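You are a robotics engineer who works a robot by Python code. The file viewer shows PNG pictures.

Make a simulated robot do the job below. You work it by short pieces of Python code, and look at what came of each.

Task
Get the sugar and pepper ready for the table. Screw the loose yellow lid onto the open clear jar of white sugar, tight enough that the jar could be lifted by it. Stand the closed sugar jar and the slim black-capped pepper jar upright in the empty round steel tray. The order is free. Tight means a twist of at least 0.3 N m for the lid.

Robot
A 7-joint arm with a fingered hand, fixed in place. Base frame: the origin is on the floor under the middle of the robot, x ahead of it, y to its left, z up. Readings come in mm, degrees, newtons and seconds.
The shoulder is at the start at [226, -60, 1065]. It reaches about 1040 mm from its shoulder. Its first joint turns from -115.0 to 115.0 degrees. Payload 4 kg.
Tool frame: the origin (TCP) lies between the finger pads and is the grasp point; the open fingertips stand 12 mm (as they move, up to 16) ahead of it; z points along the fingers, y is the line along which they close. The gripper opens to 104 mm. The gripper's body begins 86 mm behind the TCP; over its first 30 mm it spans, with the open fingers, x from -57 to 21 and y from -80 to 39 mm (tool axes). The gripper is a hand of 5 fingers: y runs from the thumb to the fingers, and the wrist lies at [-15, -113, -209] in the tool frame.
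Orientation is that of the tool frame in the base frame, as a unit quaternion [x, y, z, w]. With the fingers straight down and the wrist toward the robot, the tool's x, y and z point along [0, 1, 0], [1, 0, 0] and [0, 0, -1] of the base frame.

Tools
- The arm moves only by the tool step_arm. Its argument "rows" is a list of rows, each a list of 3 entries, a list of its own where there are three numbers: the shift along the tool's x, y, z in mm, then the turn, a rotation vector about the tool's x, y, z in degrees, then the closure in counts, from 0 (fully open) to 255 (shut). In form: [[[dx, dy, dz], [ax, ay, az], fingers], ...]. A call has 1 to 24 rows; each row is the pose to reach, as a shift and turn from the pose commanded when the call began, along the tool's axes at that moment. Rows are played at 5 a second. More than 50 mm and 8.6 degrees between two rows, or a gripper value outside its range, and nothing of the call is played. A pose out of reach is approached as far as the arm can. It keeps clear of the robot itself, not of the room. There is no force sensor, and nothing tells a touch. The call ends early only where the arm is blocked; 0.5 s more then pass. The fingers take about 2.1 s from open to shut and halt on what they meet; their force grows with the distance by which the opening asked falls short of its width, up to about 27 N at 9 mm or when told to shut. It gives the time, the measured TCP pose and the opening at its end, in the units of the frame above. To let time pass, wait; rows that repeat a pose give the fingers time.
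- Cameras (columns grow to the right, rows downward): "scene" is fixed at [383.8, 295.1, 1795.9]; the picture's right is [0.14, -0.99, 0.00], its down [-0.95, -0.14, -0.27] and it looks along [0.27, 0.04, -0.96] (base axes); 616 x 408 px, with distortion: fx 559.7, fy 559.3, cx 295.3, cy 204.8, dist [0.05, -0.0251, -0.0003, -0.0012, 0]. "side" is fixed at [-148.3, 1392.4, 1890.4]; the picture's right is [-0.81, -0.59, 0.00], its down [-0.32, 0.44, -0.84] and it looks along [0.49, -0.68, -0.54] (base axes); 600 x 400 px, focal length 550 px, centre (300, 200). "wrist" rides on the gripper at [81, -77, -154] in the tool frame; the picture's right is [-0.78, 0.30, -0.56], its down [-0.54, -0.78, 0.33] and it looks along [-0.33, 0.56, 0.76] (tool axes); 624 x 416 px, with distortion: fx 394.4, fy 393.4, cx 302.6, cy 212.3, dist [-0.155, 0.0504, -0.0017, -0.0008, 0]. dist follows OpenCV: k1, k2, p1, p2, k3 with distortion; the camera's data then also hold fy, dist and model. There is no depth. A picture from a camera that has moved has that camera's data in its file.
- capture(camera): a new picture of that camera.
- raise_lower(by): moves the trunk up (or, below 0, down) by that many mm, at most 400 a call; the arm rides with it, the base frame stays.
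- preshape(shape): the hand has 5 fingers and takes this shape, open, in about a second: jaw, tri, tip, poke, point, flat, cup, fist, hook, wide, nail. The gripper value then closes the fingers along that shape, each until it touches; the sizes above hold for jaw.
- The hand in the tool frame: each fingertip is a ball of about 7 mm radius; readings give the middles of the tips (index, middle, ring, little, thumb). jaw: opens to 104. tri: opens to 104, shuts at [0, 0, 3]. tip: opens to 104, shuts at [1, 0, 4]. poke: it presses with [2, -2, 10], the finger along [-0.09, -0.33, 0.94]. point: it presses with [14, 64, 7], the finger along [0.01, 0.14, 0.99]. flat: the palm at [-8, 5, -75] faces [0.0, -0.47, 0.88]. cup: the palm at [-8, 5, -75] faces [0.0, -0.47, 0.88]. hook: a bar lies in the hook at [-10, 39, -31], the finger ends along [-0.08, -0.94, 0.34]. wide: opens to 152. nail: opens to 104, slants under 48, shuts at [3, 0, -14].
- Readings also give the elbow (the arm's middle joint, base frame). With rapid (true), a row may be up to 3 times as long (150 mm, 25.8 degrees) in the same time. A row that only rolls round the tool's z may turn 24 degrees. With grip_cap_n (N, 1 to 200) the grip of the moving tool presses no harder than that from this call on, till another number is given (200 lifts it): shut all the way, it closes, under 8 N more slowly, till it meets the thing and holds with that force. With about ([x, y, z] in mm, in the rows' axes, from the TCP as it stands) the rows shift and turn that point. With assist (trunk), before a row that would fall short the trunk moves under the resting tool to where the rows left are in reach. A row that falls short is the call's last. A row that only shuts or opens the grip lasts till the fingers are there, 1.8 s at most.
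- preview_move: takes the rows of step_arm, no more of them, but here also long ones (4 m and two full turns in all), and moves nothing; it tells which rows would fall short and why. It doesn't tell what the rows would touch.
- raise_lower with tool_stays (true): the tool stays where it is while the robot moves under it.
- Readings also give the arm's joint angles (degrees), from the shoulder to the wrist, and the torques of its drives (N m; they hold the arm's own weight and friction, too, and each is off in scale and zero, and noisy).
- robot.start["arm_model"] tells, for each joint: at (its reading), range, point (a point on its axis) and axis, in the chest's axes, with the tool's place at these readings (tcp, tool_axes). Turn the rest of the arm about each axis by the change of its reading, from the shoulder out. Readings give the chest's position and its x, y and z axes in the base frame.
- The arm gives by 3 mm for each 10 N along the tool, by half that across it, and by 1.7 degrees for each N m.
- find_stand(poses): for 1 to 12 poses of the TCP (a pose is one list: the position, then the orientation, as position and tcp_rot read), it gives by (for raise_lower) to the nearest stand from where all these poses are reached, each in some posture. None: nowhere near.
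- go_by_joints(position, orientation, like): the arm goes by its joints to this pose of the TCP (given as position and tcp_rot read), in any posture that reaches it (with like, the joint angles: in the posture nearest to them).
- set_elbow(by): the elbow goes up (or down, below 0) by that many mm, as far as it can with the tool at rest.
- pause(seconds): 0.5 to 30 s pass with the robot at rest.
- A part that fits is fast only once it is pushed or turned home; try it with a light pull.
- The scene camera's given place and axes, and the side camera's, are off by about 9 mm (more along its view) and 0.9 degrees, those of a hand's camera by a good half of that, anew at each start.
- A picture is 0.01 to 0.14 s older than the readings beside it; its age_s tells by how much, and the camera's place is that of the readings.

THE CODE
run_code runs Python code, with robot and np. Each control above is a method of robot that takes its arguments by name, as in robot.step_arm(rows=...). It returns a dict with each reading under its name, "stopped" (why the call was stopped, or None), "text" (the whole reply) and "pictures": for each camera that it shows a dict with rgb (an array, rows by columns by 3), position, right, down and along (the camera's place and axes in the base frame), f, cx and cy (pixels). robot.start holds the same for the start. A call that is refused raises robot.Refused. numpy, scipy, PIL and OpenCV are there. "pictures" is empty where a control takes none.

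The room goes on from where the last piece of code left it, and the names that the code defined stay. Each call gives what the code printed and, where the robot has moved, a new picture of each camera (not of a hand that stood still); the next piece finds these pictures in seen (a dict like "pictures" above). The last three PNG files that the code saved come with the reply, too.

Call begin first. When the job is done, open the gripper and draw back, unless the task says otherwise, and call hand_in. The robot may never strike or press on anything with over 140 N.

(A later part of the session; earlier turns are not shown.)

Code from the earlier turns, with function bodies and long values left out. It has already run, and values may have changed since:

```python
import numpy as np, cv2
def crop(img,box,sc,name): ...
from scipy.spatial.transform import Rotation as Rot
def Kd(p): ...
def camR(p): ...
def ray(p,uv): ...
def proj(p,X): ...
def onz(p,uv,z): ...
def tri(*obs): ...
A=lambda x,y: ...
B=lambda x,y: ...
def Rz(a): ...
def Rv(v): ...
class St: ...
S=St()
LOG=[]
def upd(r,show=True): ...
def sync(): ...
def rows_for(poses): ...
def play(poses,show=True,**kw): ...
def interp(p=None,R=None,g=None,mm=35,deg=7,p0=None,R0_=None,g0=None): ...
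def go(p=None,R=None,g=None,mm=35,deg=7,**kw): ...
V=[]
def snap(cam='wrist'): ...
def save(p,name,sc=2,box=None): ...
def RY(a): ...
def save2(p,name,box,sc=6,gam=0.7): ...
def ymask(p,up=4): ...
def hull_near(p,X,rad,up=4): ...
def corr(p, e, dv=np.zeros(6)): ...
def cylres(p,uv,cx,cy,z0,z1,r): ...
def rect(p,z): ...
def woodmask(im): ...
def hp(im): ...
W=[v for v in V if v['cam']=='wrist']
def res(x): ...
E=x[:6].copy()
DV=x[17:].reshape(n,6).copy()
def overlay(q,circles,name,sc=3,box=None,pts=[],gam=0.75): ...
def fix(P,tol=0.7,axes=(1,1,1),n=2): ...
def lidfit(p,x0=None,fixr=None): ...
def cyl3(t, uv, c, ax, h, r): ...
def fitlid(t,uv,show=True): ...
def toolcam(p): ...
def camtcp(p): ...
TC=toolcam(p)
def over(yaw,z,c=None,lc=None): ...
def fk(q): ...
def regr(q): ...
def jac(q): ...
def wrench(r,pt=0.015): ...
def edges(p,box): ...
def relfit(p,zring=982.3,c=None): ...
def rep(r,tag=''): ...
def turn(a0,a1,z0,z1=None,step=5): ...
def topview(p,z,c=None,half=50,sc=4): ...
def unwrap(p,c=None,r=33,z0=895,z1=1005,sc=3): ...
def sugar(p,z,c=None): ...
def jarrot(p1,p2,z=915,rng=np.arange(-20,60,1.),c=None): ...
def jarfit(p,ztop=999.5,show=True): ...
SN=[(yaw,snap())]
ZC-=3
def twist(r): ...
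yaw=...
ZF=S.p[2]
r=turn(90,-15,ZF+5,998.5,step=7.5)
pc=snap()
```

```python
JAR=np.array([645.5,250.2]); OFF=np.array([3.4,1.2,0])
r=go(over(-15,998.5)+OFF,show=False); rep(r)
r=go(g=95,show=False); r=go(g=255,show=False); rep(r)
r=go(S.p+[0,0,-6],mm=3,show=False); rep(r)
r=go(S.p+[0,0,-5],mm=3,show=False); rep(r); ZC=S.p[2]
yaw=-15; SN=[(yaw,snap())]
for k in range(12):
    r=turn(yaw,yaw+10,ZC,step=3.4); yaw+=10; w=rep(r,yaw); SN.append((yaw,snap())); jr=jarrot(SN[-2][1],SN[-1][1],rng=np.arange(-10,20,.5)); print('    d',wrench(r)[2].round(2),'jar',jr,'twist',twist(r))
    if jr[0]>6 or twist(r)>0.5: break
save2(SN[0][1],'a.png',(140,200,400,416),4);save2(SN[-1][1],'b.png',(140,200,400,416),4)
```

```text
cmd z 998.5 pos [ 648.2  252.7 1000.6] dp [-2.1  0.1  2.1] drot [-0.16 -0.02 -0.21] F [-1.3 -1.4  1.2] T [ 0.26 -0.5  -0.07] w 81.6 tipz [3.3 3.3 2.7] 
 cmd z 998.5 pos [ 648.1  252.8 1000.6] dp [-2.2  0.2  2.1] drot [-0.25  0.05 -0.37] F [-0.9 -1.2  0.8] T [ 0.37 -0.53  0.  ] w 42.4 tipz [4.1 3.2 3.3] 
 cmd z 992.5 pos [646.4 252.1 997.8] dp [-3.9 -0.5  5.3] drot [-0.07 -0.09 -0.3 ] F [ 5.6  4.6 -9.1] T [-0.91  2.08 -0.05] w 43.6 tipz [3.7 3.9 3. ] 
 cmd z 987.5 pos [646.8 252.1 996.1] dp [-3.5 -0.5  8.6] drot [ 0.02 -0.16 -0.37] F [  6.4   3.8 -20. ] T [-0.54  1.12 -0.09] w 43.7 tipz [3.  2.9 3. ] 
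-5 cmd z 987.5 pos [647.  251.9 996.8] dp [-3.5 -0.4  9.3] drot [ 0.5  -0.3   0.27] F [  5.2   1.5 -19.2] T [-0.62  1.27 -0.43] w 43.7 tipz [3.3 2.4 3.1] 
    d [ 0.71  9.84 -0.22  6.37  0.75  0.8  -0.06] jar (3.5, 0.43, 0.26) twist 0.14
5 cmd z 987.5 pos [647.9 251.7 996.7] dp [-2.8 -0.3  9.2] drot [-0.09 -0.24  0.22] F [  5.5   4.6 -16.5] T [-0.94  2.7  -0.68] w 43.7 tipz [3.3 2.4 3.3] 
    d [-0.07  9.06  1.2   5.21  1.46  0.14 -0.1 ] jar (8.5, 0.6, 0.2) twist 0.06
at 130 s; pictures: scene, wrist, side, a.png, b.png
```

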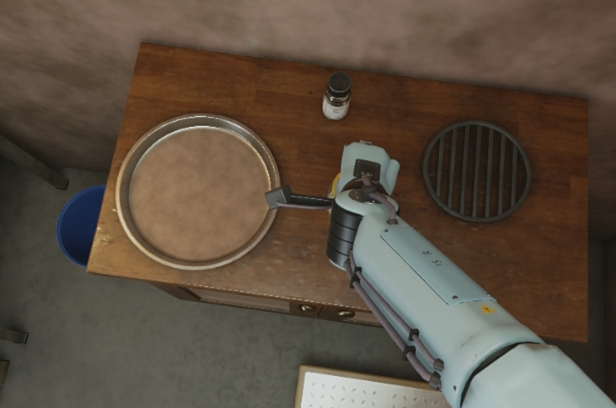

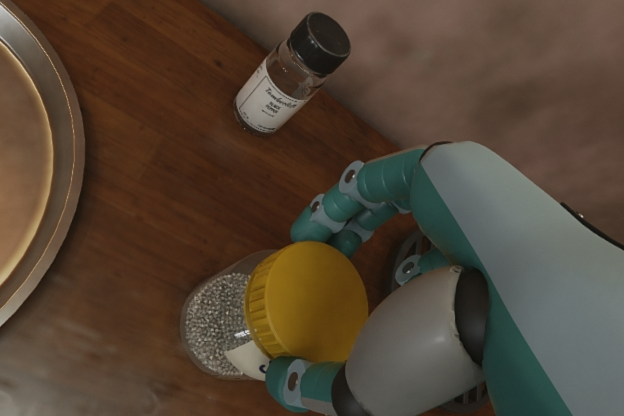

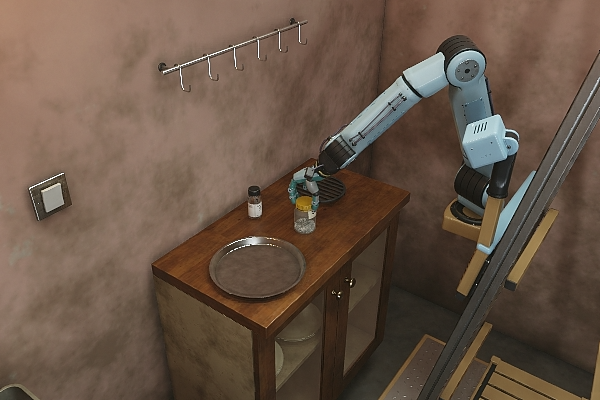

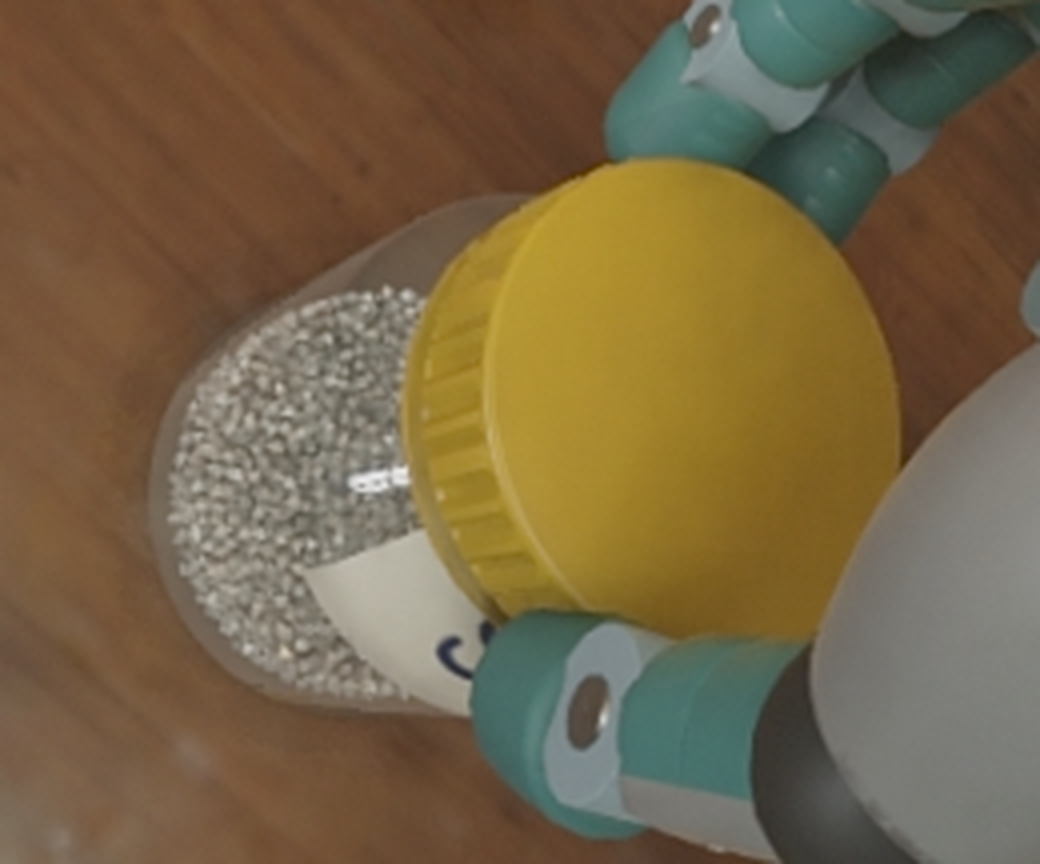

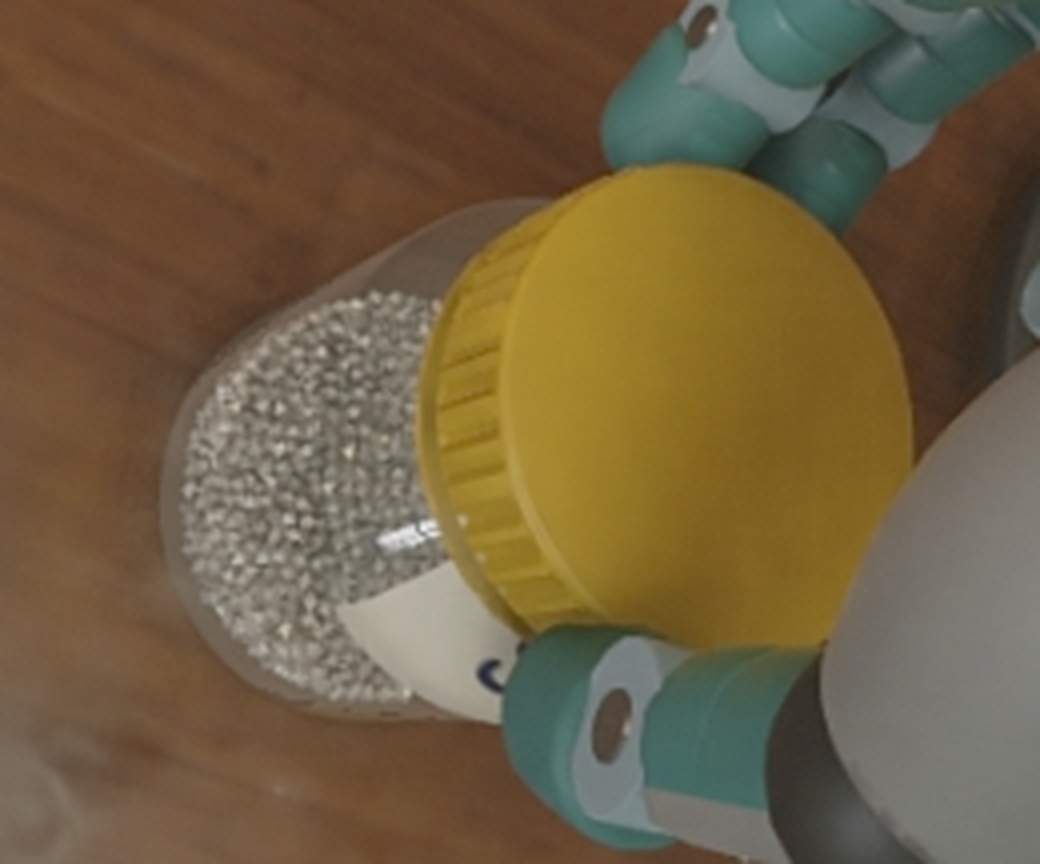

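```python
def avg(n=5,tag=''):
    rs=[upd(robot.pause(seconds=0.5),False) for _ in range(n)]
    D=np.array([wrench(r)[2] for r in rs]); ft=np.mean([r['fingertips'] for r in rs],0)
    Rm=camtcp(snap())[1]; dr=Rot.from_matrix(Rm@S.R.T).as_rotvec(degrees=True)
    print(tag,'d',D.mean(0).round(2),'d7s',D[:,6].round(2),'dp',(S.mp-S.p).round(1),'drot',dr.round(2),'\n     tips',ft[[0,1,4]].round(1).tolist())
    return D.mean(0)
avg(5,'slip@20N')
for k in range(3):
    ZC-=3; r=turn(yaw,yaw,ZC); rep(r); avg(2); fitlid(TC,lidfit(V[-1])[1],False)
save2(V[-1],'b.png',(140,200,400,416),4)
```

```text
slip@20N d [-0.06  8.92  1.18  5.58  1.35  0.15 -0.05] d7s [-0.05 -0.02 -0.05 -0.08 -0.06] dp [-2.8 -0.2  9.2] drot [-0.05 -0.33  0.19] 
     tips [[9.9, 28.2, 3.3], [-7.9, 30.3, 2.4], [-3.7, -33.2, 3.3]]
 cmd z 984.5 pos [647.3 251.7 997. ] dp [-3.4 -0.3 12.5] drot [-0.02 -0.49  0.22] F [  8.    6.9 -28.4] T [-1.36  2.76 -0.92] w 43.7 tipz [3.3 2.4 1.8] 
 d [-0.45 13.74  2.17  8.02  1.84  0.13 -0.13] d7s [-0.16 -0.11] dp [-3.3 -0.3 12.4] drot [-0.   -0.32  0.28] 
     tips [[9.9, 28.2, 3.3], [-7.9, 30.3, 2.4], [-3.3, -34.2, 1.8]]
 cmd z 981.5 pos [648.9 251.  995.5] dp [-1.8 -1.  14. ] drot [-0.02 -0.49  0.22] F [  8.6   8.5 -34.3] T [-1.48  3.19 -0.91] w 43.6 tipz [3.3 2.4 1.8] 
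 d [-0.26 17.    3.15  9.56  2.04 -0.06 -0.21] d7s [-0.21 -0.21] dp [-1.7 -1.  13.9] drot [ 0.15 -0.29  0.22] 
     tips [[9.9, 28.2, 3.3], [-7.9, 30.3, 2.4], [-3.3, -34.2, 1.8]]
 cmd z 978.5 pos [649.1 251.  995. ] dp [-1.6 -1.  16.5] drot [ 0.06 -0.41  0.22] F [ 10.5  10.1 -38.9] T [-1.82  3.54 -1.17] w 44.0 tipz [2.6 2.4 1.8] 
 d [-0.19 19.47  3.3  10.61  2.31 -0.07 -0.21] d7s [-0.22 -0.2 ] dp [-2.9  0.9 16.5] drot [ 0.18 -0.28  0.21] 
     tips [[10.5, 26.8, 2.6], [-7.9, 30.3, 2.4], [-3.3, -34.2, 1.8]]
at 138 s; pictures: scene, wrist, side, b.png
```

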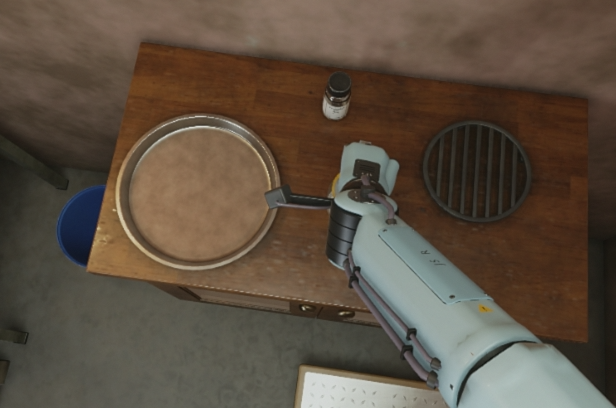

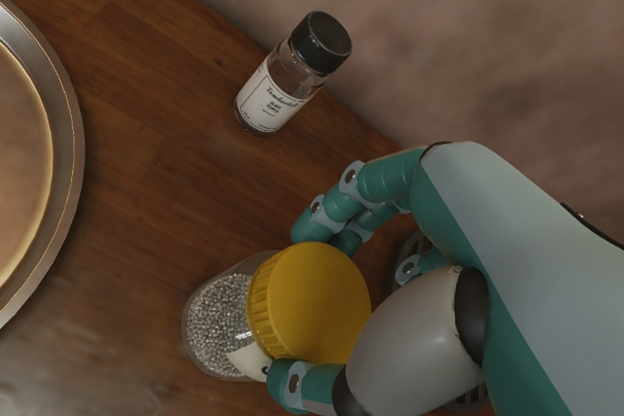

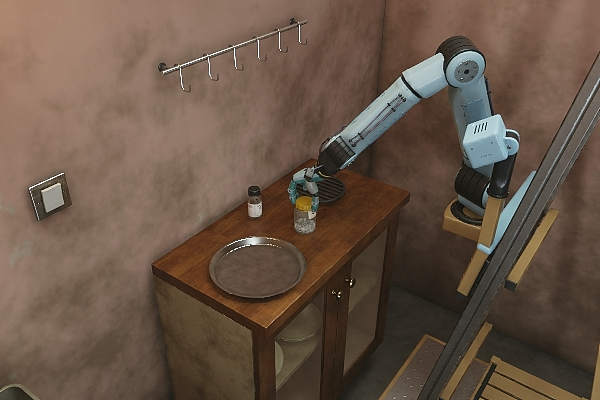

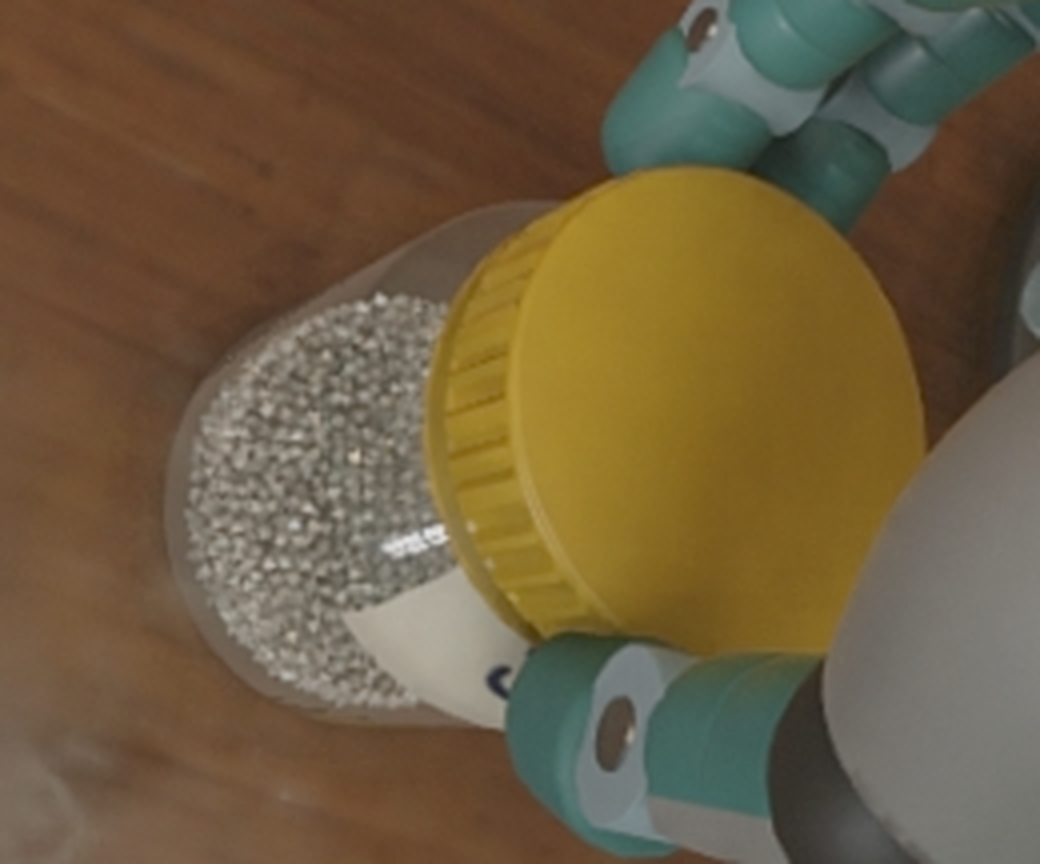

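```python
p0=V[-1]
for k in range(6):
    r=turn(yaw,yaw+3,ZC,step=1.5); yaw+=3; print(yaw,'first d7',wrench(r)[2][6].round(2)); avg(2); print('     jar total',jarrot(p0,V[-1],rng=np.arange(-3,25,.25)))
save2(V[-1],'b.png',(140,200,400,416),4)
```

```text
8 first d7 -0.24
 d [-0.08 18.63  2.79 11.1   2.4   0.19 -0.14] d7s [-0.15 -0.13] dp [-2.6  1.3 16.4] drot [ 0.09 -0.42  0.32] 
     tips [[10.5, 26.8, 2.6], [-7.9, 30.3, 2.4], [-6.3, -33.5, 1.1]]
     jar total (1.0, 0.63, 0.25)
11 first d7 -0.18
 d [ 0.12 17.84  3.42 10.24  2.58 -0.06 -0.11] d7s [-0.09 -0.13] dp [-1.2  0.3 16.2] drot [ 0.29 -0.56  0.67] 
     tips [[10.5, 26.8, 2.6], [-7.9, 30.3, 2.4], [-6.7, -34.0, 2.2]]
     jar total (0.75, 0.46, 0.26)
14 first d7 -0.1
 d [ 0.86 17.61  2.83 10.06  2.72  0.06 -0.12] d7s [-0.11 -0.14] dp [-0.9  0.3 16.1] drot [ 0.24 -0.35  0.75] 
     tips [[10.5, 26.8, 2.6], [-7.9, 30.3, 2.4], [-7.9, -33.7, 1.7]]
     jar total (0.25, 0.43, 0.2)
17 first d7 -0.07
 d [ 1.09 17.63  2.57 10.41  2.99  0.16 -0.17] d7s [-0.18 -0.16] dp [-0.9  0.3 16. ] drot [ 0.27 -0.56  0.43] 
     tips [[10.5, 26.8, 2.6], [-7.9, 30.3, 2.4], [-7.9, -33.7, 1.7]]
     jar total (0.75, 0.5, 0.17)
20 first d7 0.0
 d [ 0.5  17.26  3.03  9.88  3.18 -0.09 -0.08] d7s [-0.05 -0.11] dp [-0.6  2.5 16.2] drot [ 0.2  -0.32  0.43] 
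     tips [[10.3, 26.6, 3.5], [-7.9, 30.3, 2.4], [-9.4, -33.3, 2.0]]
     jar total (1.25, 0.5, 0.14)
23 first d7 -0.11
 d [-0.04 17.32  3.72 10.77  3.62  0.16 -0.17] d7s [-0.17 -0.17] dp [-0.8  1.4 15.3] drot [ 0.13 -0.29  0.65] 
     tips [[11.3, 27.2, 2.8], [-7.9, 30.3, 2.4], [-8.7, -34.1, 2.5]]
     jar total (4.0, 0.52, 0.12)
at 149 s; pictures: scene, wrist, side, b.png
```

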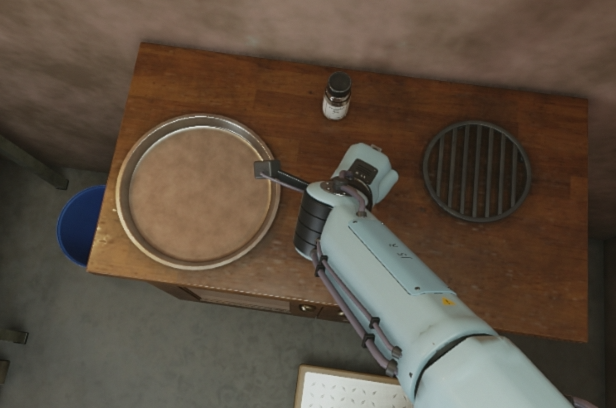

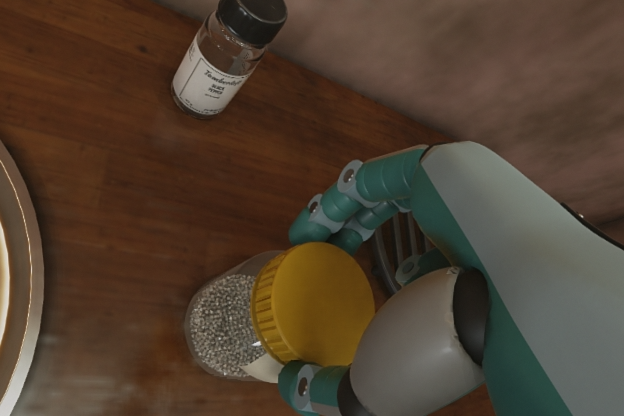

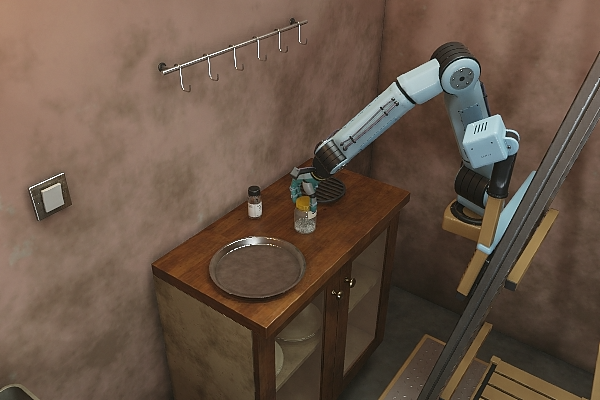

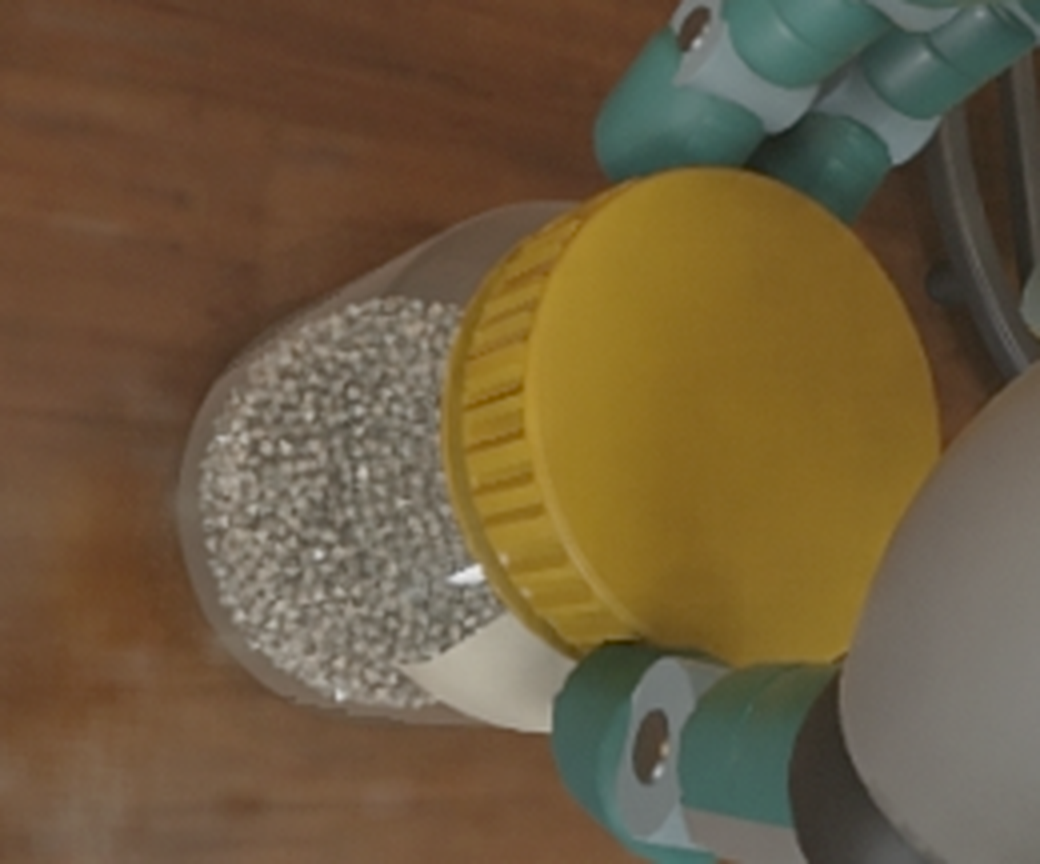

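```python
def sample(n,dy=0.4,tag=''):
    global yaw
    D=[];DR=[];FT=[];DP=[]
    for k in range(n):
        r=turn(yaw,yaw+dy,ZC); yaw+=dy; D.append(wrench(r)[2]); FT.append(r['fingertips']); DP.append(S.mp-S.p)
        DR.append(Rot.from_matrix(S.mR@S.R.T).as_rotvec(degrees=True))
        r=upd(robot.pause(seconds=0.5),False); D.append(wrench(r)[2])
        DR.append(Rot.from_matrix(camtcp(snap())[1]@S.R.T).as_rotvec(degrees=True))
    D=np.array(D);DR=np.array(DR)
    print(tag,'yaw %.1f'%yaw,'d',D.mean(0).round(3),'+-',(D.std(0)/np.sqrt(2*n)).round(2),'\n   drot',DR.mean(0).round(2),'+-',(DR.std(0)/np.sqrt(n)).round(2),'dp',np.mean(DP,0).round(1),'tips',np.mean(FT,0)[[0,1,4]].round(1).tolist())
    return D.mean(0),DR.mean(0),S.last['joint angles']
A1=sample(5,0.5,'twisted')
for k in range(8):
    r=turn(yaw,yaw-2.5,ZC,step=1.3); yaw-=2.5; ft=r['fingertips']; print(yaw,ft[0],ft[4],wrench(r)[2][6].round(2))
    if ft[4][0]>0: break
A2=sample(5,0.3,'relaxed')
```

```text
twisted yaw 25.5 d [ 0.32 16.4   3.49  9.56  3.41 -0.09 -0.11] +- [0.15 0.19 0.13 0.14 0.04 0.07 0.02] 
   drot [ 0.14 -0.33  0.67] +- [0.04 0.05 0.11] dp [-2.8  0.4 15.3] tips [[11.3, 27.2, 2.8], [-7.9, 30.3, 2.4], [-8.7, -34.1, 2.5]]
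23.0 [10.2, 27.6, 2.7] [-7.3, -34.4, 2.3] -0.1
20.5 [10.2, 27.6, 2.7] [-6.1, -34.0, 1.5] -0.23
18.0 [10.2, 27.6, 2.7] [-5.4, -34.7, 2.0] -0.27
15.5 [9.4, 26.9, 2.9] [-2.8, -34.6, 2.0] -0.23
13.0 [8.8, 27.9, 2.9] [-1.0, -34.5, 1.9] -0.27
10.5 [8.8, 27.9, 2.9] [-1.0, -34.5, 1.9] -0.39
8.0 [8.8, 27.9, 2.9] [0.1, -34.4, 2.6] -0.26
relaxed yaw 9.5 d [-1.6  16.74  4.3   8.83  2.04 -0.69 -0.28] +- [0.15 0.11 0.07 0.09 0.04 0.05 0.02] 
   drot [ 0.1  -0.21 -0.01] +- [0.03 0.05 0.09] dp [-2.7 -0.5 16.4] tips [[8.8, 27.9, 2.9], [-9.0, 30.5, 3.2], [-0.9, -33.8, 2.5]]
at 165 s; pictures: scene, wrist, side
```

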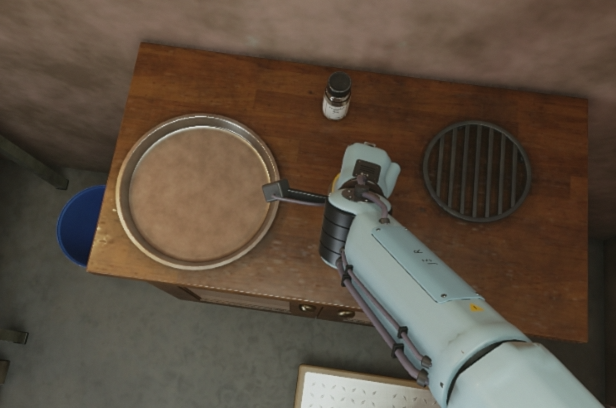

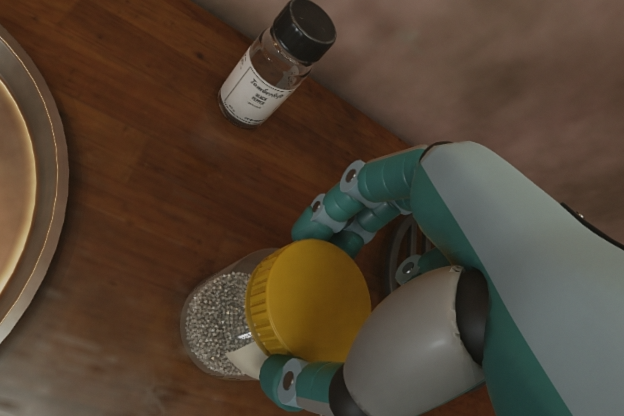

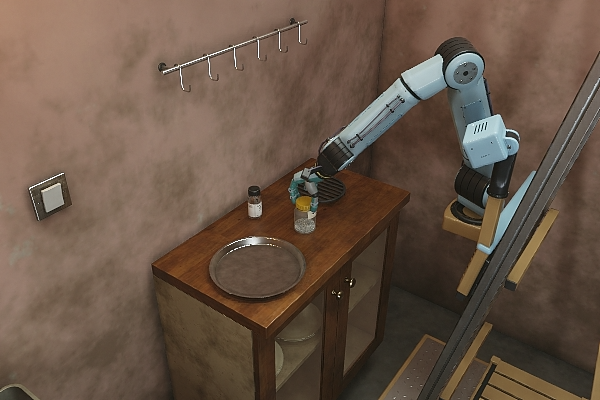

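```python
def dsolve(A1,A2):
    J1,J2=jac(A1[2]),jac(A2[2]); sg=np.array([.3,.35,.25,.3,.1,.08,.03])
    # unknown w1,w2 (tilt moments bounded by the jar's base); twist of relaxed state = 0
    M=np.zeros((7+12,12)); b=np.zeros(19); M[:7,:6]=J1/sg[:,None]; M[:7,6:]=-J2/sg[:,None]; b[:7]=(A1[0]-A2[0])/sg
    Fz=-A2[0][1]/abs(J2[1,2]); m=np.array([0,0,Fz,0,0,0]*2); sd_=np.array([5,5,5,.6,.6,2,5,5,5,.6,.6,.01])
    M[7:]=np.diag(1/sd_); b[7:]=m/sd_; x_=np.linalg.lstsq(M,b,rcond=None)[0]; C=np.linalg.inv(M.T@M)
    print('w1',x_[:6],'w2',x_[6:],'sd Tz',np.sqrt(C[5,5]).round(2))
dsolve(A1,A2)
r=turn(yaw,yaw,ZC,994,step=5) if False else go(over(yaw,994)+OFF,mm=4,show=False); rep(r)
r=go(g=55,show=False)
yaw=0; r=go(over(yaw,999)+OFF,RY(yaw),mm=3,deg=4,show=False); rep(r); pc=snap(); jarfit(pc)
save2(pc,'b.png',(140,200,400,416),4)
```

```text
w1 [ -1.47  -1.21 -38.22   0.07   0.5   -0.51] w2 [ -1.1    2.21 -39.22  -0.01  -0.31   0.  ] sd Tz 0.17
 cmd z 994.0 pos [647.9 251.6 996.1] dp [-2.8 -0.3  2.1] drot [-0.1  -0.24 -0.32] F [-1.9  0.2 -0.7] T [0.13 0.19 0.05] w 43.9 tipz [2.4 2.5 2.4] 
 cmd z 999.0 pos [ 648.5  253.4 1001.5] dp [-2.1  1.2  2.5] drot [0. 0. 0.] F [-2.  -3.6  2.4] T [ 0.74 -0.55  0.3 ] w 78.9 tipz [4.2 3.4 2.1] 
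lid fit [642.48 249.87 999.06] 27.9 99 camtcp [645.32 253.1  999.32] read [ 648.5  253.4 1001.5] in tool [-3.24 -2.84  0.26]
at 170 s; pictures: scene, wrist, side, b.png
```

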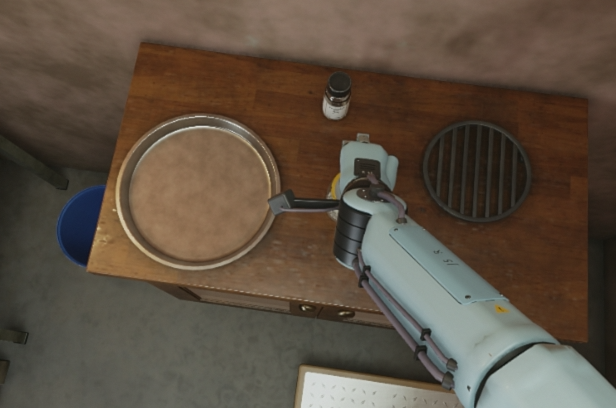

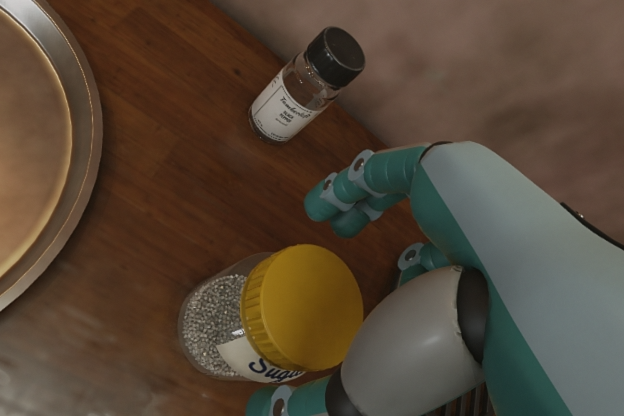

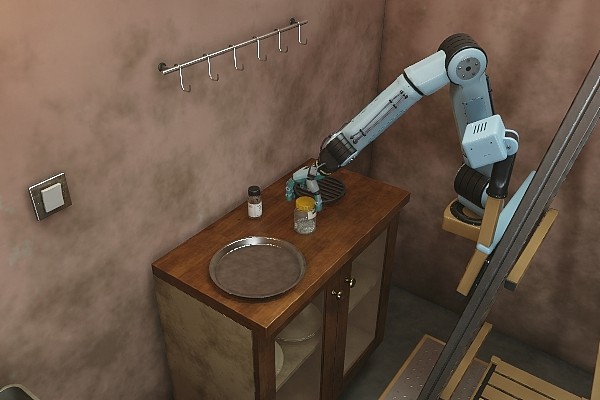

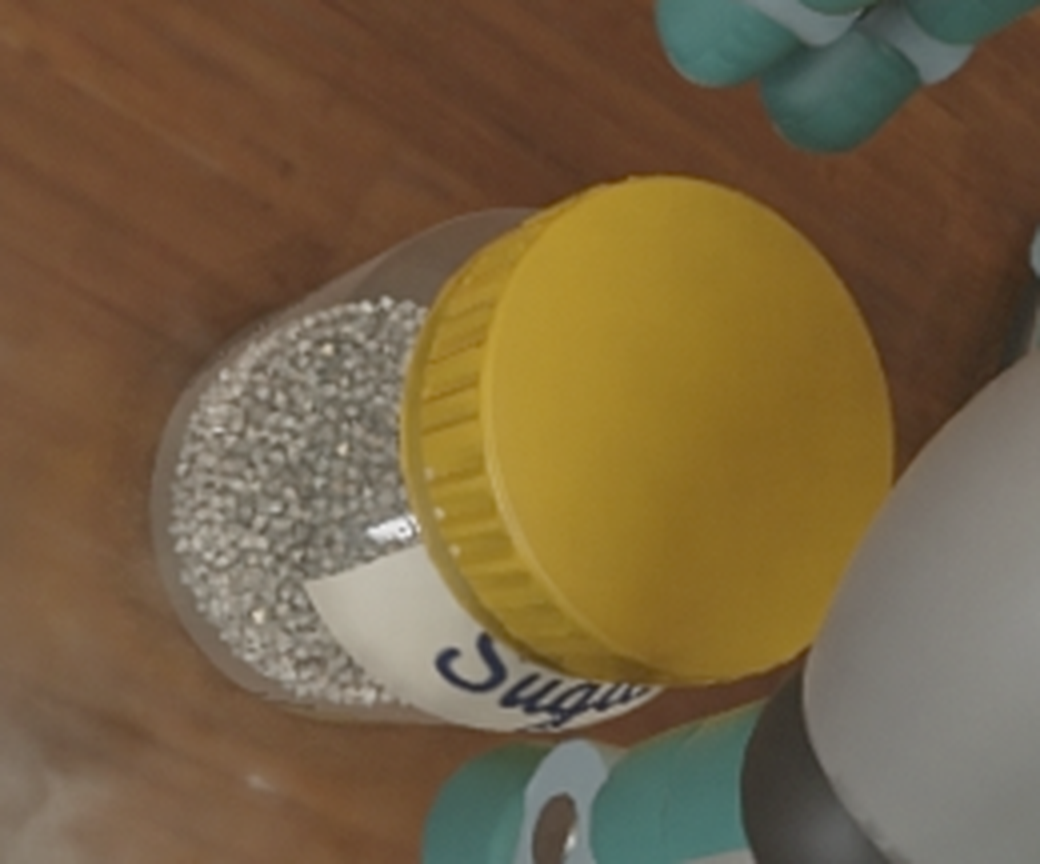

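```python
JAR=np.array([644.0,249.0]); OFF=np.array([3.8,0.2,0])
r=go(over(yaw,998)+OFF,show=False); rep(r)
r=go(g=95,show=False); r=go(g=255,show=False); rep(r); print(r['fingertips'])
ZC=998
for dz in(6,6,5,4,3,3):
    r=go(over(yaw,ZC-dz)+OFF,mm=2,show=False); ZC-=dz; w=rep(r); print('   ',wrench(r)[2],r['fingertips'][4])
    if S.mp[2]<990 or r['stopped']: break
p0=snap(); save2(p0,'b.png',(140,200,400,416),4)
```

```text
cmd z 998.0 pos [ 646.   250.4 1000.1] dp [-3.5  0.4  2.1] drot [ 0.08 -0.08  0.  ] F [-1.6 -3.2  1.5] T [ 0.77 -0.49  0.38] w 78.9 tipz [4.2 3.4 2.1] 
 cmd z 998.0 pos [645.9 250.3 999.7] dp [-3.6  0.3  1.7] drot [0. 0. 0.] F [-0.8 -0.8  0.3] T [ 0.26 -0.73  0.02] w 48.4 tipz [4.8 3.8 3.2] 
[[9.5, 32.5, 4.8], [-9.4, 32.4, 3.8], [-24.9, -6.4, -57.8], [-35.6, -7.9, -63.8], [0.6, -31.7, 3.2]]
 cmd z 992.0 pos [646.  251.  997.4] dp [-3.5  1.   5.4] drot [ 0.08 -0.24  0.  ] F [  4.3   1.4 -14.2] T [-0.24  0.38 -0.17] w 44.5 tipz [4.  4.  3.2] 
    [ 0.24  6.66 -0.18  3.8   0.39  0.15 -0.05] [0.6, -31.7, 3.2]
 cmd z 986.0 pos [646.5 250.7 997.8] dp [-3.   0.7 11.8] drot [ 0.24 -0.41  0.  ] F [  8.4   3.4 -26.1] T [-0.8   1.86 -0.34] w 44.5 tipz [4.  3.4 3. ] 
    [ 1.64 12.75  0.85  7.61  0.96  0.37 -0.25] [0.2, -32.9, 3.0]
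 cmd z 981.0 pos [647.1 252.  996.9] dp [-2.4  2.  15.9] drot [ 0.4  -0.4  -0.08] F [ 11.5   5.7 -36. ] T [-1.15  2.4  -0.37] w 44.7 tipz [3.9 3.4 1.5] 
    [ 1.47 17.58  1.57 10.07  1.18  0.25 -0.42] [1.2, -32.6, 1.5]
 cmd z 977.0 pos [647.6 252.  996.5] dp [-1.9  2.  19.5] drot [ 0.49 -0.49 -0.08] F [ 14.   10.1 -45.2] T [-1.75  2.56 -0.81] w 45.3 tipz [2.6 1.4 1.9] 
    [ 0.05 22.16  2.52 11.62  1.52  0.06 -0.34] [-0.7, -33.4, 1.9]
 cmd z 974.0 pos [648.3 251.3 994.2] dp [-1.2  1.3 20.2] drot [ 0.49 -0.49 -0.08] F [ 15.6  11.8 -49.3] T [-2.2   3.24 -1.03] w 46.1 tipz [3.2 1.4 1.9] 
    [ 0.02 24.52  3.05 12.73  1.75  0.15 -0.41] [-0.7, -33.4, 1.9]
 cmd z 971.0 pos [647.7 250.3 992.7] dp [-1.8  0.3 21.7] drot [ 0.57 -0.57 -0.08] F [ 15.2  12.  -54.7] T [-2.3   3.22 -1.09] w 46.1 tipz [3.2 1.2 1.9] 
    [-0.09 26.91  3.8  14.74  1.9   0.16 -0.48] [-0.7, -33.4, 1.9]
at 178 s; pictures: scene, wrist, side, b.png
```

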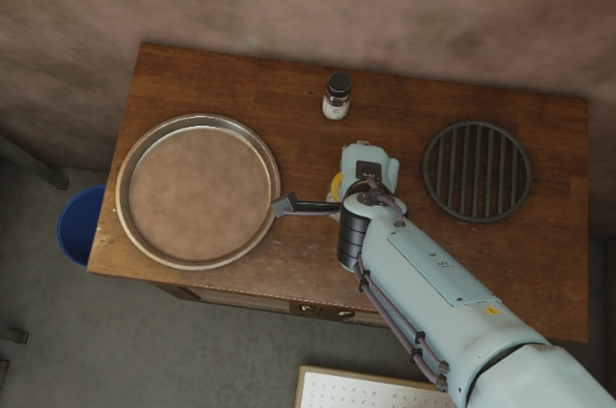

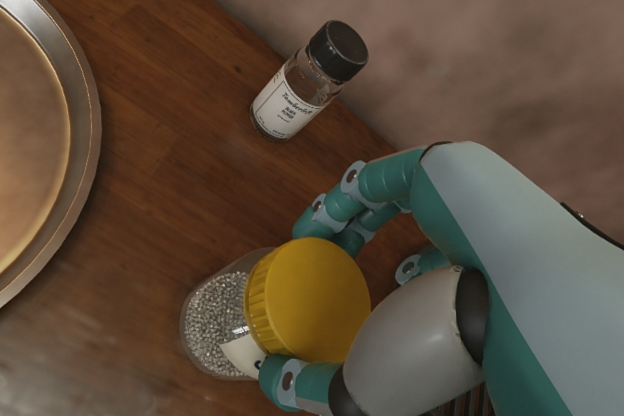

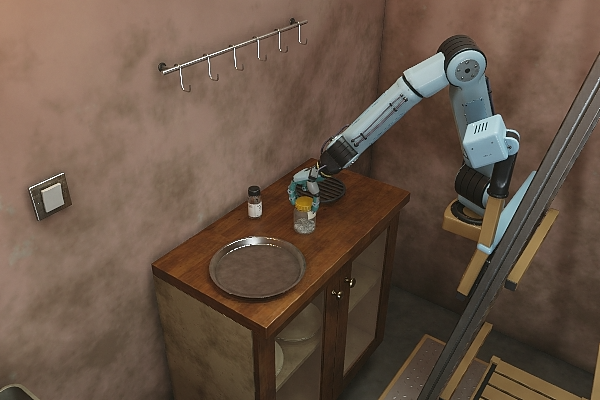

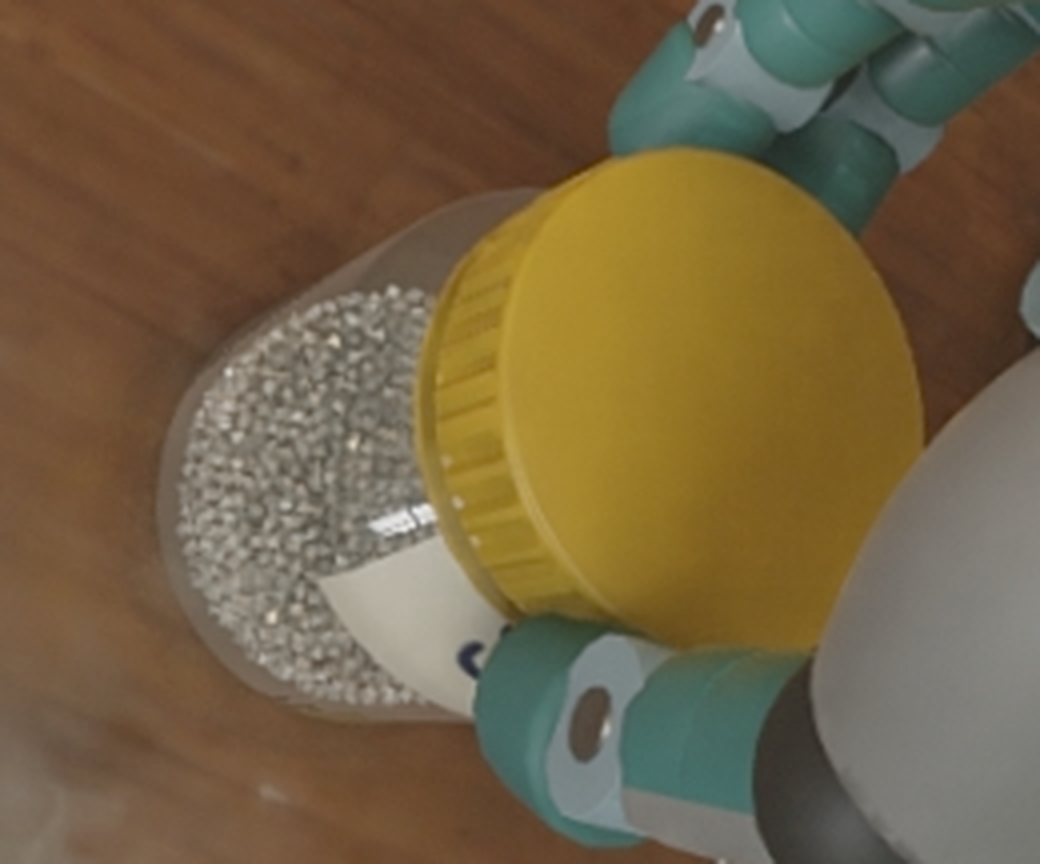

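```python
B0=sample(3,0.3,'untwisted')
p0=V[-1]; pp=p0; tot=0
for k in range(12):
    r=turn(yaw,yaw+3,ZC,step=1.5); yaw+=3; rep(r,round(yaw,1)); v=snap(); jr=jarrot(pp,v,rng=np.arange(-3,8,.25)); pp=v; tot+=jr[0]
    ft=r['fingertips']; print('     d',wrench(r)[2],'idx',ft[0],'th',ft[4],'jar',jr,tot,'cam drot z %.2f'%Rot.from_matrix(camtcp(v)[1]@S.R.T).as_rotvec(degrees=True)[2])
    if ft[4][0]<-16 or S.mp[2]<988.5 or tot>7 or r['stopped']: break
save2(v,'b.png',(140,200,400,416),4)
```

```text
untwisted yaw 0.9 d [ 0.3  25.29  3.63 14.58  2.07  0.4  -0.48] +- [0.28 0.12 0.14 0.11 0.04 0.09 0.01] 
   drot [ 0.55 -0.7   0.05] +- [0.04 0.06 0.06] dp [-1.9  1.1 20.5] tips [[9.1, 29.4, 3.2], [-8.7, 29.8, 0.8], [-0.7, -33.4, 1.9]]
3.9 cmd z 971.0 pos [647.5 251.9 990.8] dp [-2.1  2.  19.8] drot [ 0.39 -0.58  0.41] F [ 15.5   9.5 -49.7] T [-2.52  4.71 -1.5 ] w 45.7 tipz [3.4 0.5 2.6] 
     d [ 1.91 25.4   2.69 14.74  2.55  0.84 -0.46] idx [9.2, 27.6, 3.4] th [-2.0, -33.8, 2.6] jar (0.75, 0.67, 0.46) 0.75 cam drot z 0.43
6.9 cmd z 971.0 pos [648.7 252.5 991.7] dp [-0.9  2.7 20.7] drot [ 0.6  -0.85  0.58] F [ 12.1   6.5 -47.1] T [-1.81  3.77 -1.37] w 45.4 tipz [2.9 0.9 2.5] 
     d [ 1.42 23.4   2.11 14.75  2.66  0.7  -0.33] idx [9.0, 27.6, 2.9] th [-4.9, -34.3, 2.5] jar (1.0, 0.6, 0.43) 1.75 cam drot z 0.52
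9.9 cmd z 971.0 pos [648.8 253.  991.5] dp [-0.8  3.3 20.5] drot [ 0.34 -0.76  0.89] F [ 13.2   7.6 -47.8] T [-2.3   4.71 -1.9 ] w 45.3 tipz [2.9 1.6 2. ] 
     d [ 1.53 24.35  2.03 15.1   3.25  0.94 -0.34] idx [9.0, 27.6, 2.9] th [-6.2, -33.0, 2.0] jar (1.25, 0.66, 0.48) 3.0 cam drot z 0.96
12.9 cmd z 971.0 pos [649.  252.9 991.4] dp [-0.6  3.3 20.4] drot [ 0.53 -1.04  0.72] F [ 10.8   5.9 -45.4] T [-2.06  4.06 -1.86] w 45.7 tipz [2.9 1.6 2.1] 
     d [ 1.4  22.91  1.99 14.88  3.27  1.   -0.34] idx [9.0, 27.6, 2.9] th [-7.2, -34.1, 2.1] jar (2.0, 0.67, 0.48) 5.0 cam drot z 0.78
15.9 cmd z 971.0 pos [649.7 252.7 990.7] dp [ 0.   3.2 19.7] drot [ 0.48 -0.64  0.95] F [ 12.4   8.4 -44.9] T [-2.2   4.77 -2.19] w 45.6 tipz [3.7 1.6 1.2] 
     d [ 2.03 22.73  2.89 13.72  3.72  0.7  -0.22] idx [10.3, 27.1, 3.7] th [-8.3, -33.5, 1.2] jar (2.0, 0.59, 0.43) 7.0 cam drot z 0.96
18.9 cmd z 971.0 pos [649.7 252.2 990.5] dp [ 0.   2.8 19.5] drot [ 0.37 -0.72  0.92] F [  8.5   7.4 -43.7] T [-1.87  4.73 -2.23] w 45.6 tipz [3.3 1.6 1.2] 
     d [ 0.67 22.02  3.49 14.4   4.3   0.59 -0.23] idx [9.9, 28.0, 3.3] th [-8.0, -32.9, 1.2] jar (2.5, 0.71, 0.46) 9.5 cam drot z 0.87
at 186 s; pictures: scene, wrist, side, b.png
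```

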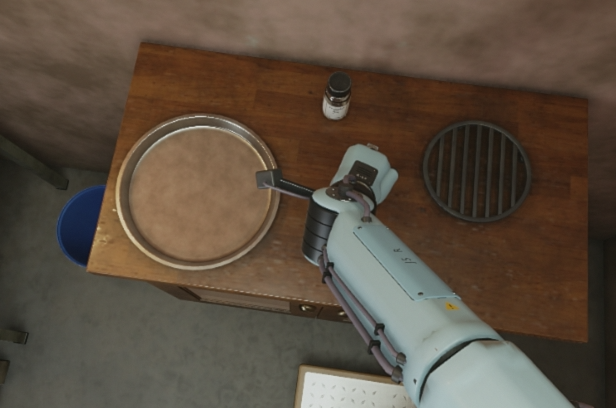

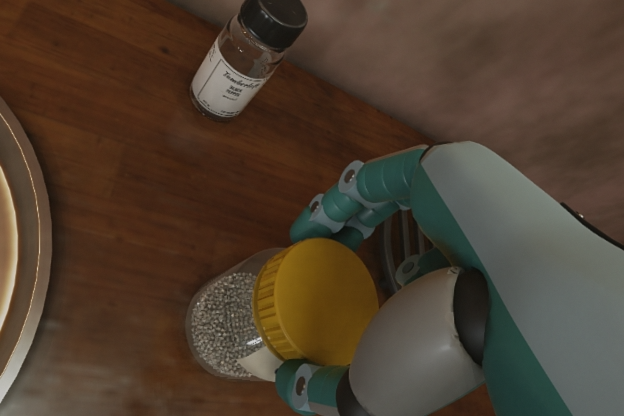

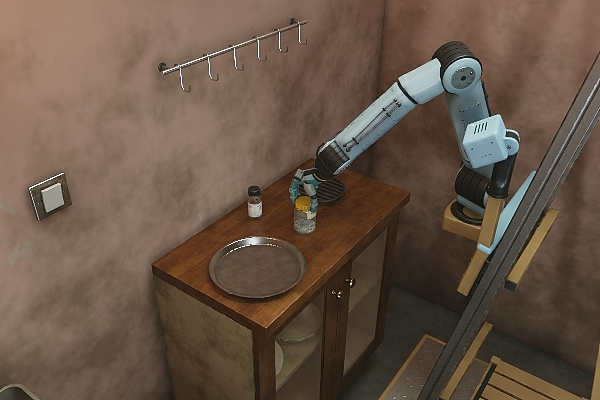

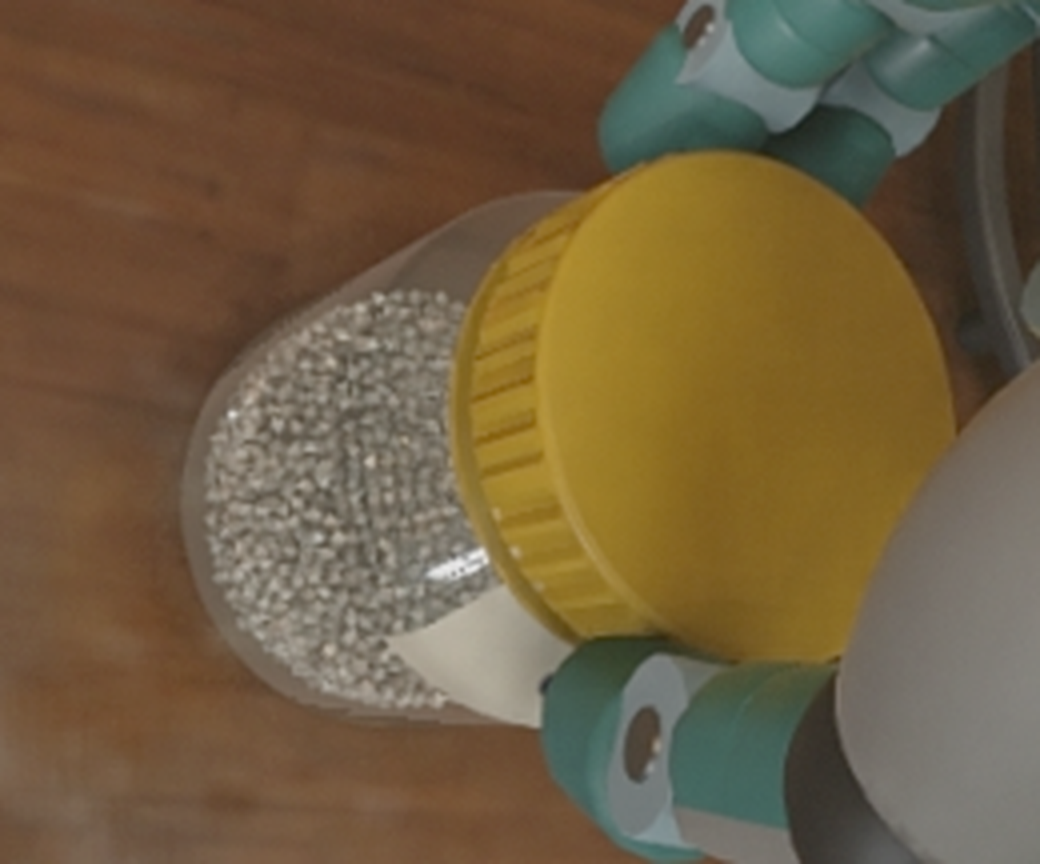

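```python
print('total',jarrot(p0,v,rng=np.arange(-3,25,.25)))
B1=sample(4,1.0,'twisted'); dsolve(B1,B0); print('total',jarrot(p0,V[-1],rng=np.arange(-3,25,.25)),'yaw',yaw)
q=corr(W[3],E,DV[3]); overlay(q,[(650.8,249.5,z,33) for z in(970,976)],'a.png',6,(60,25,210,195))
p=snap('side'); save2(p,'b.png',(270,170,340,245),12)
```

```text
total (4.75, 0.49, 0.22)
twisted yaw 22.9 d [ 1.48 22.11  3.49 14.04  4.18  0.46 -0.27] +- [0.23 0.2  0.21 0.2  0.07 0.04 0.02] 
   drot [ 0.09 -0.8   0.76] +- [0.06 0.05 0.09] dp [-1.4  3.3 20.2] tips [[9.8, 27.6, 3.3], [-7.8, 31.1, 1.6], [-8.4, -33.2, 0.8]]
w1 [ -3.09  -2.01 -54.13   0.21   0.25  -0.31] w2 [  0.94   3.37 -60.1   -0.17  -0.12   0.  ] sd Tz 0.19
total (7.25, 0.36, 0.12) yaw 22.9
at 191 s; pictures: scene, wrist, side, a.png, b.png
```

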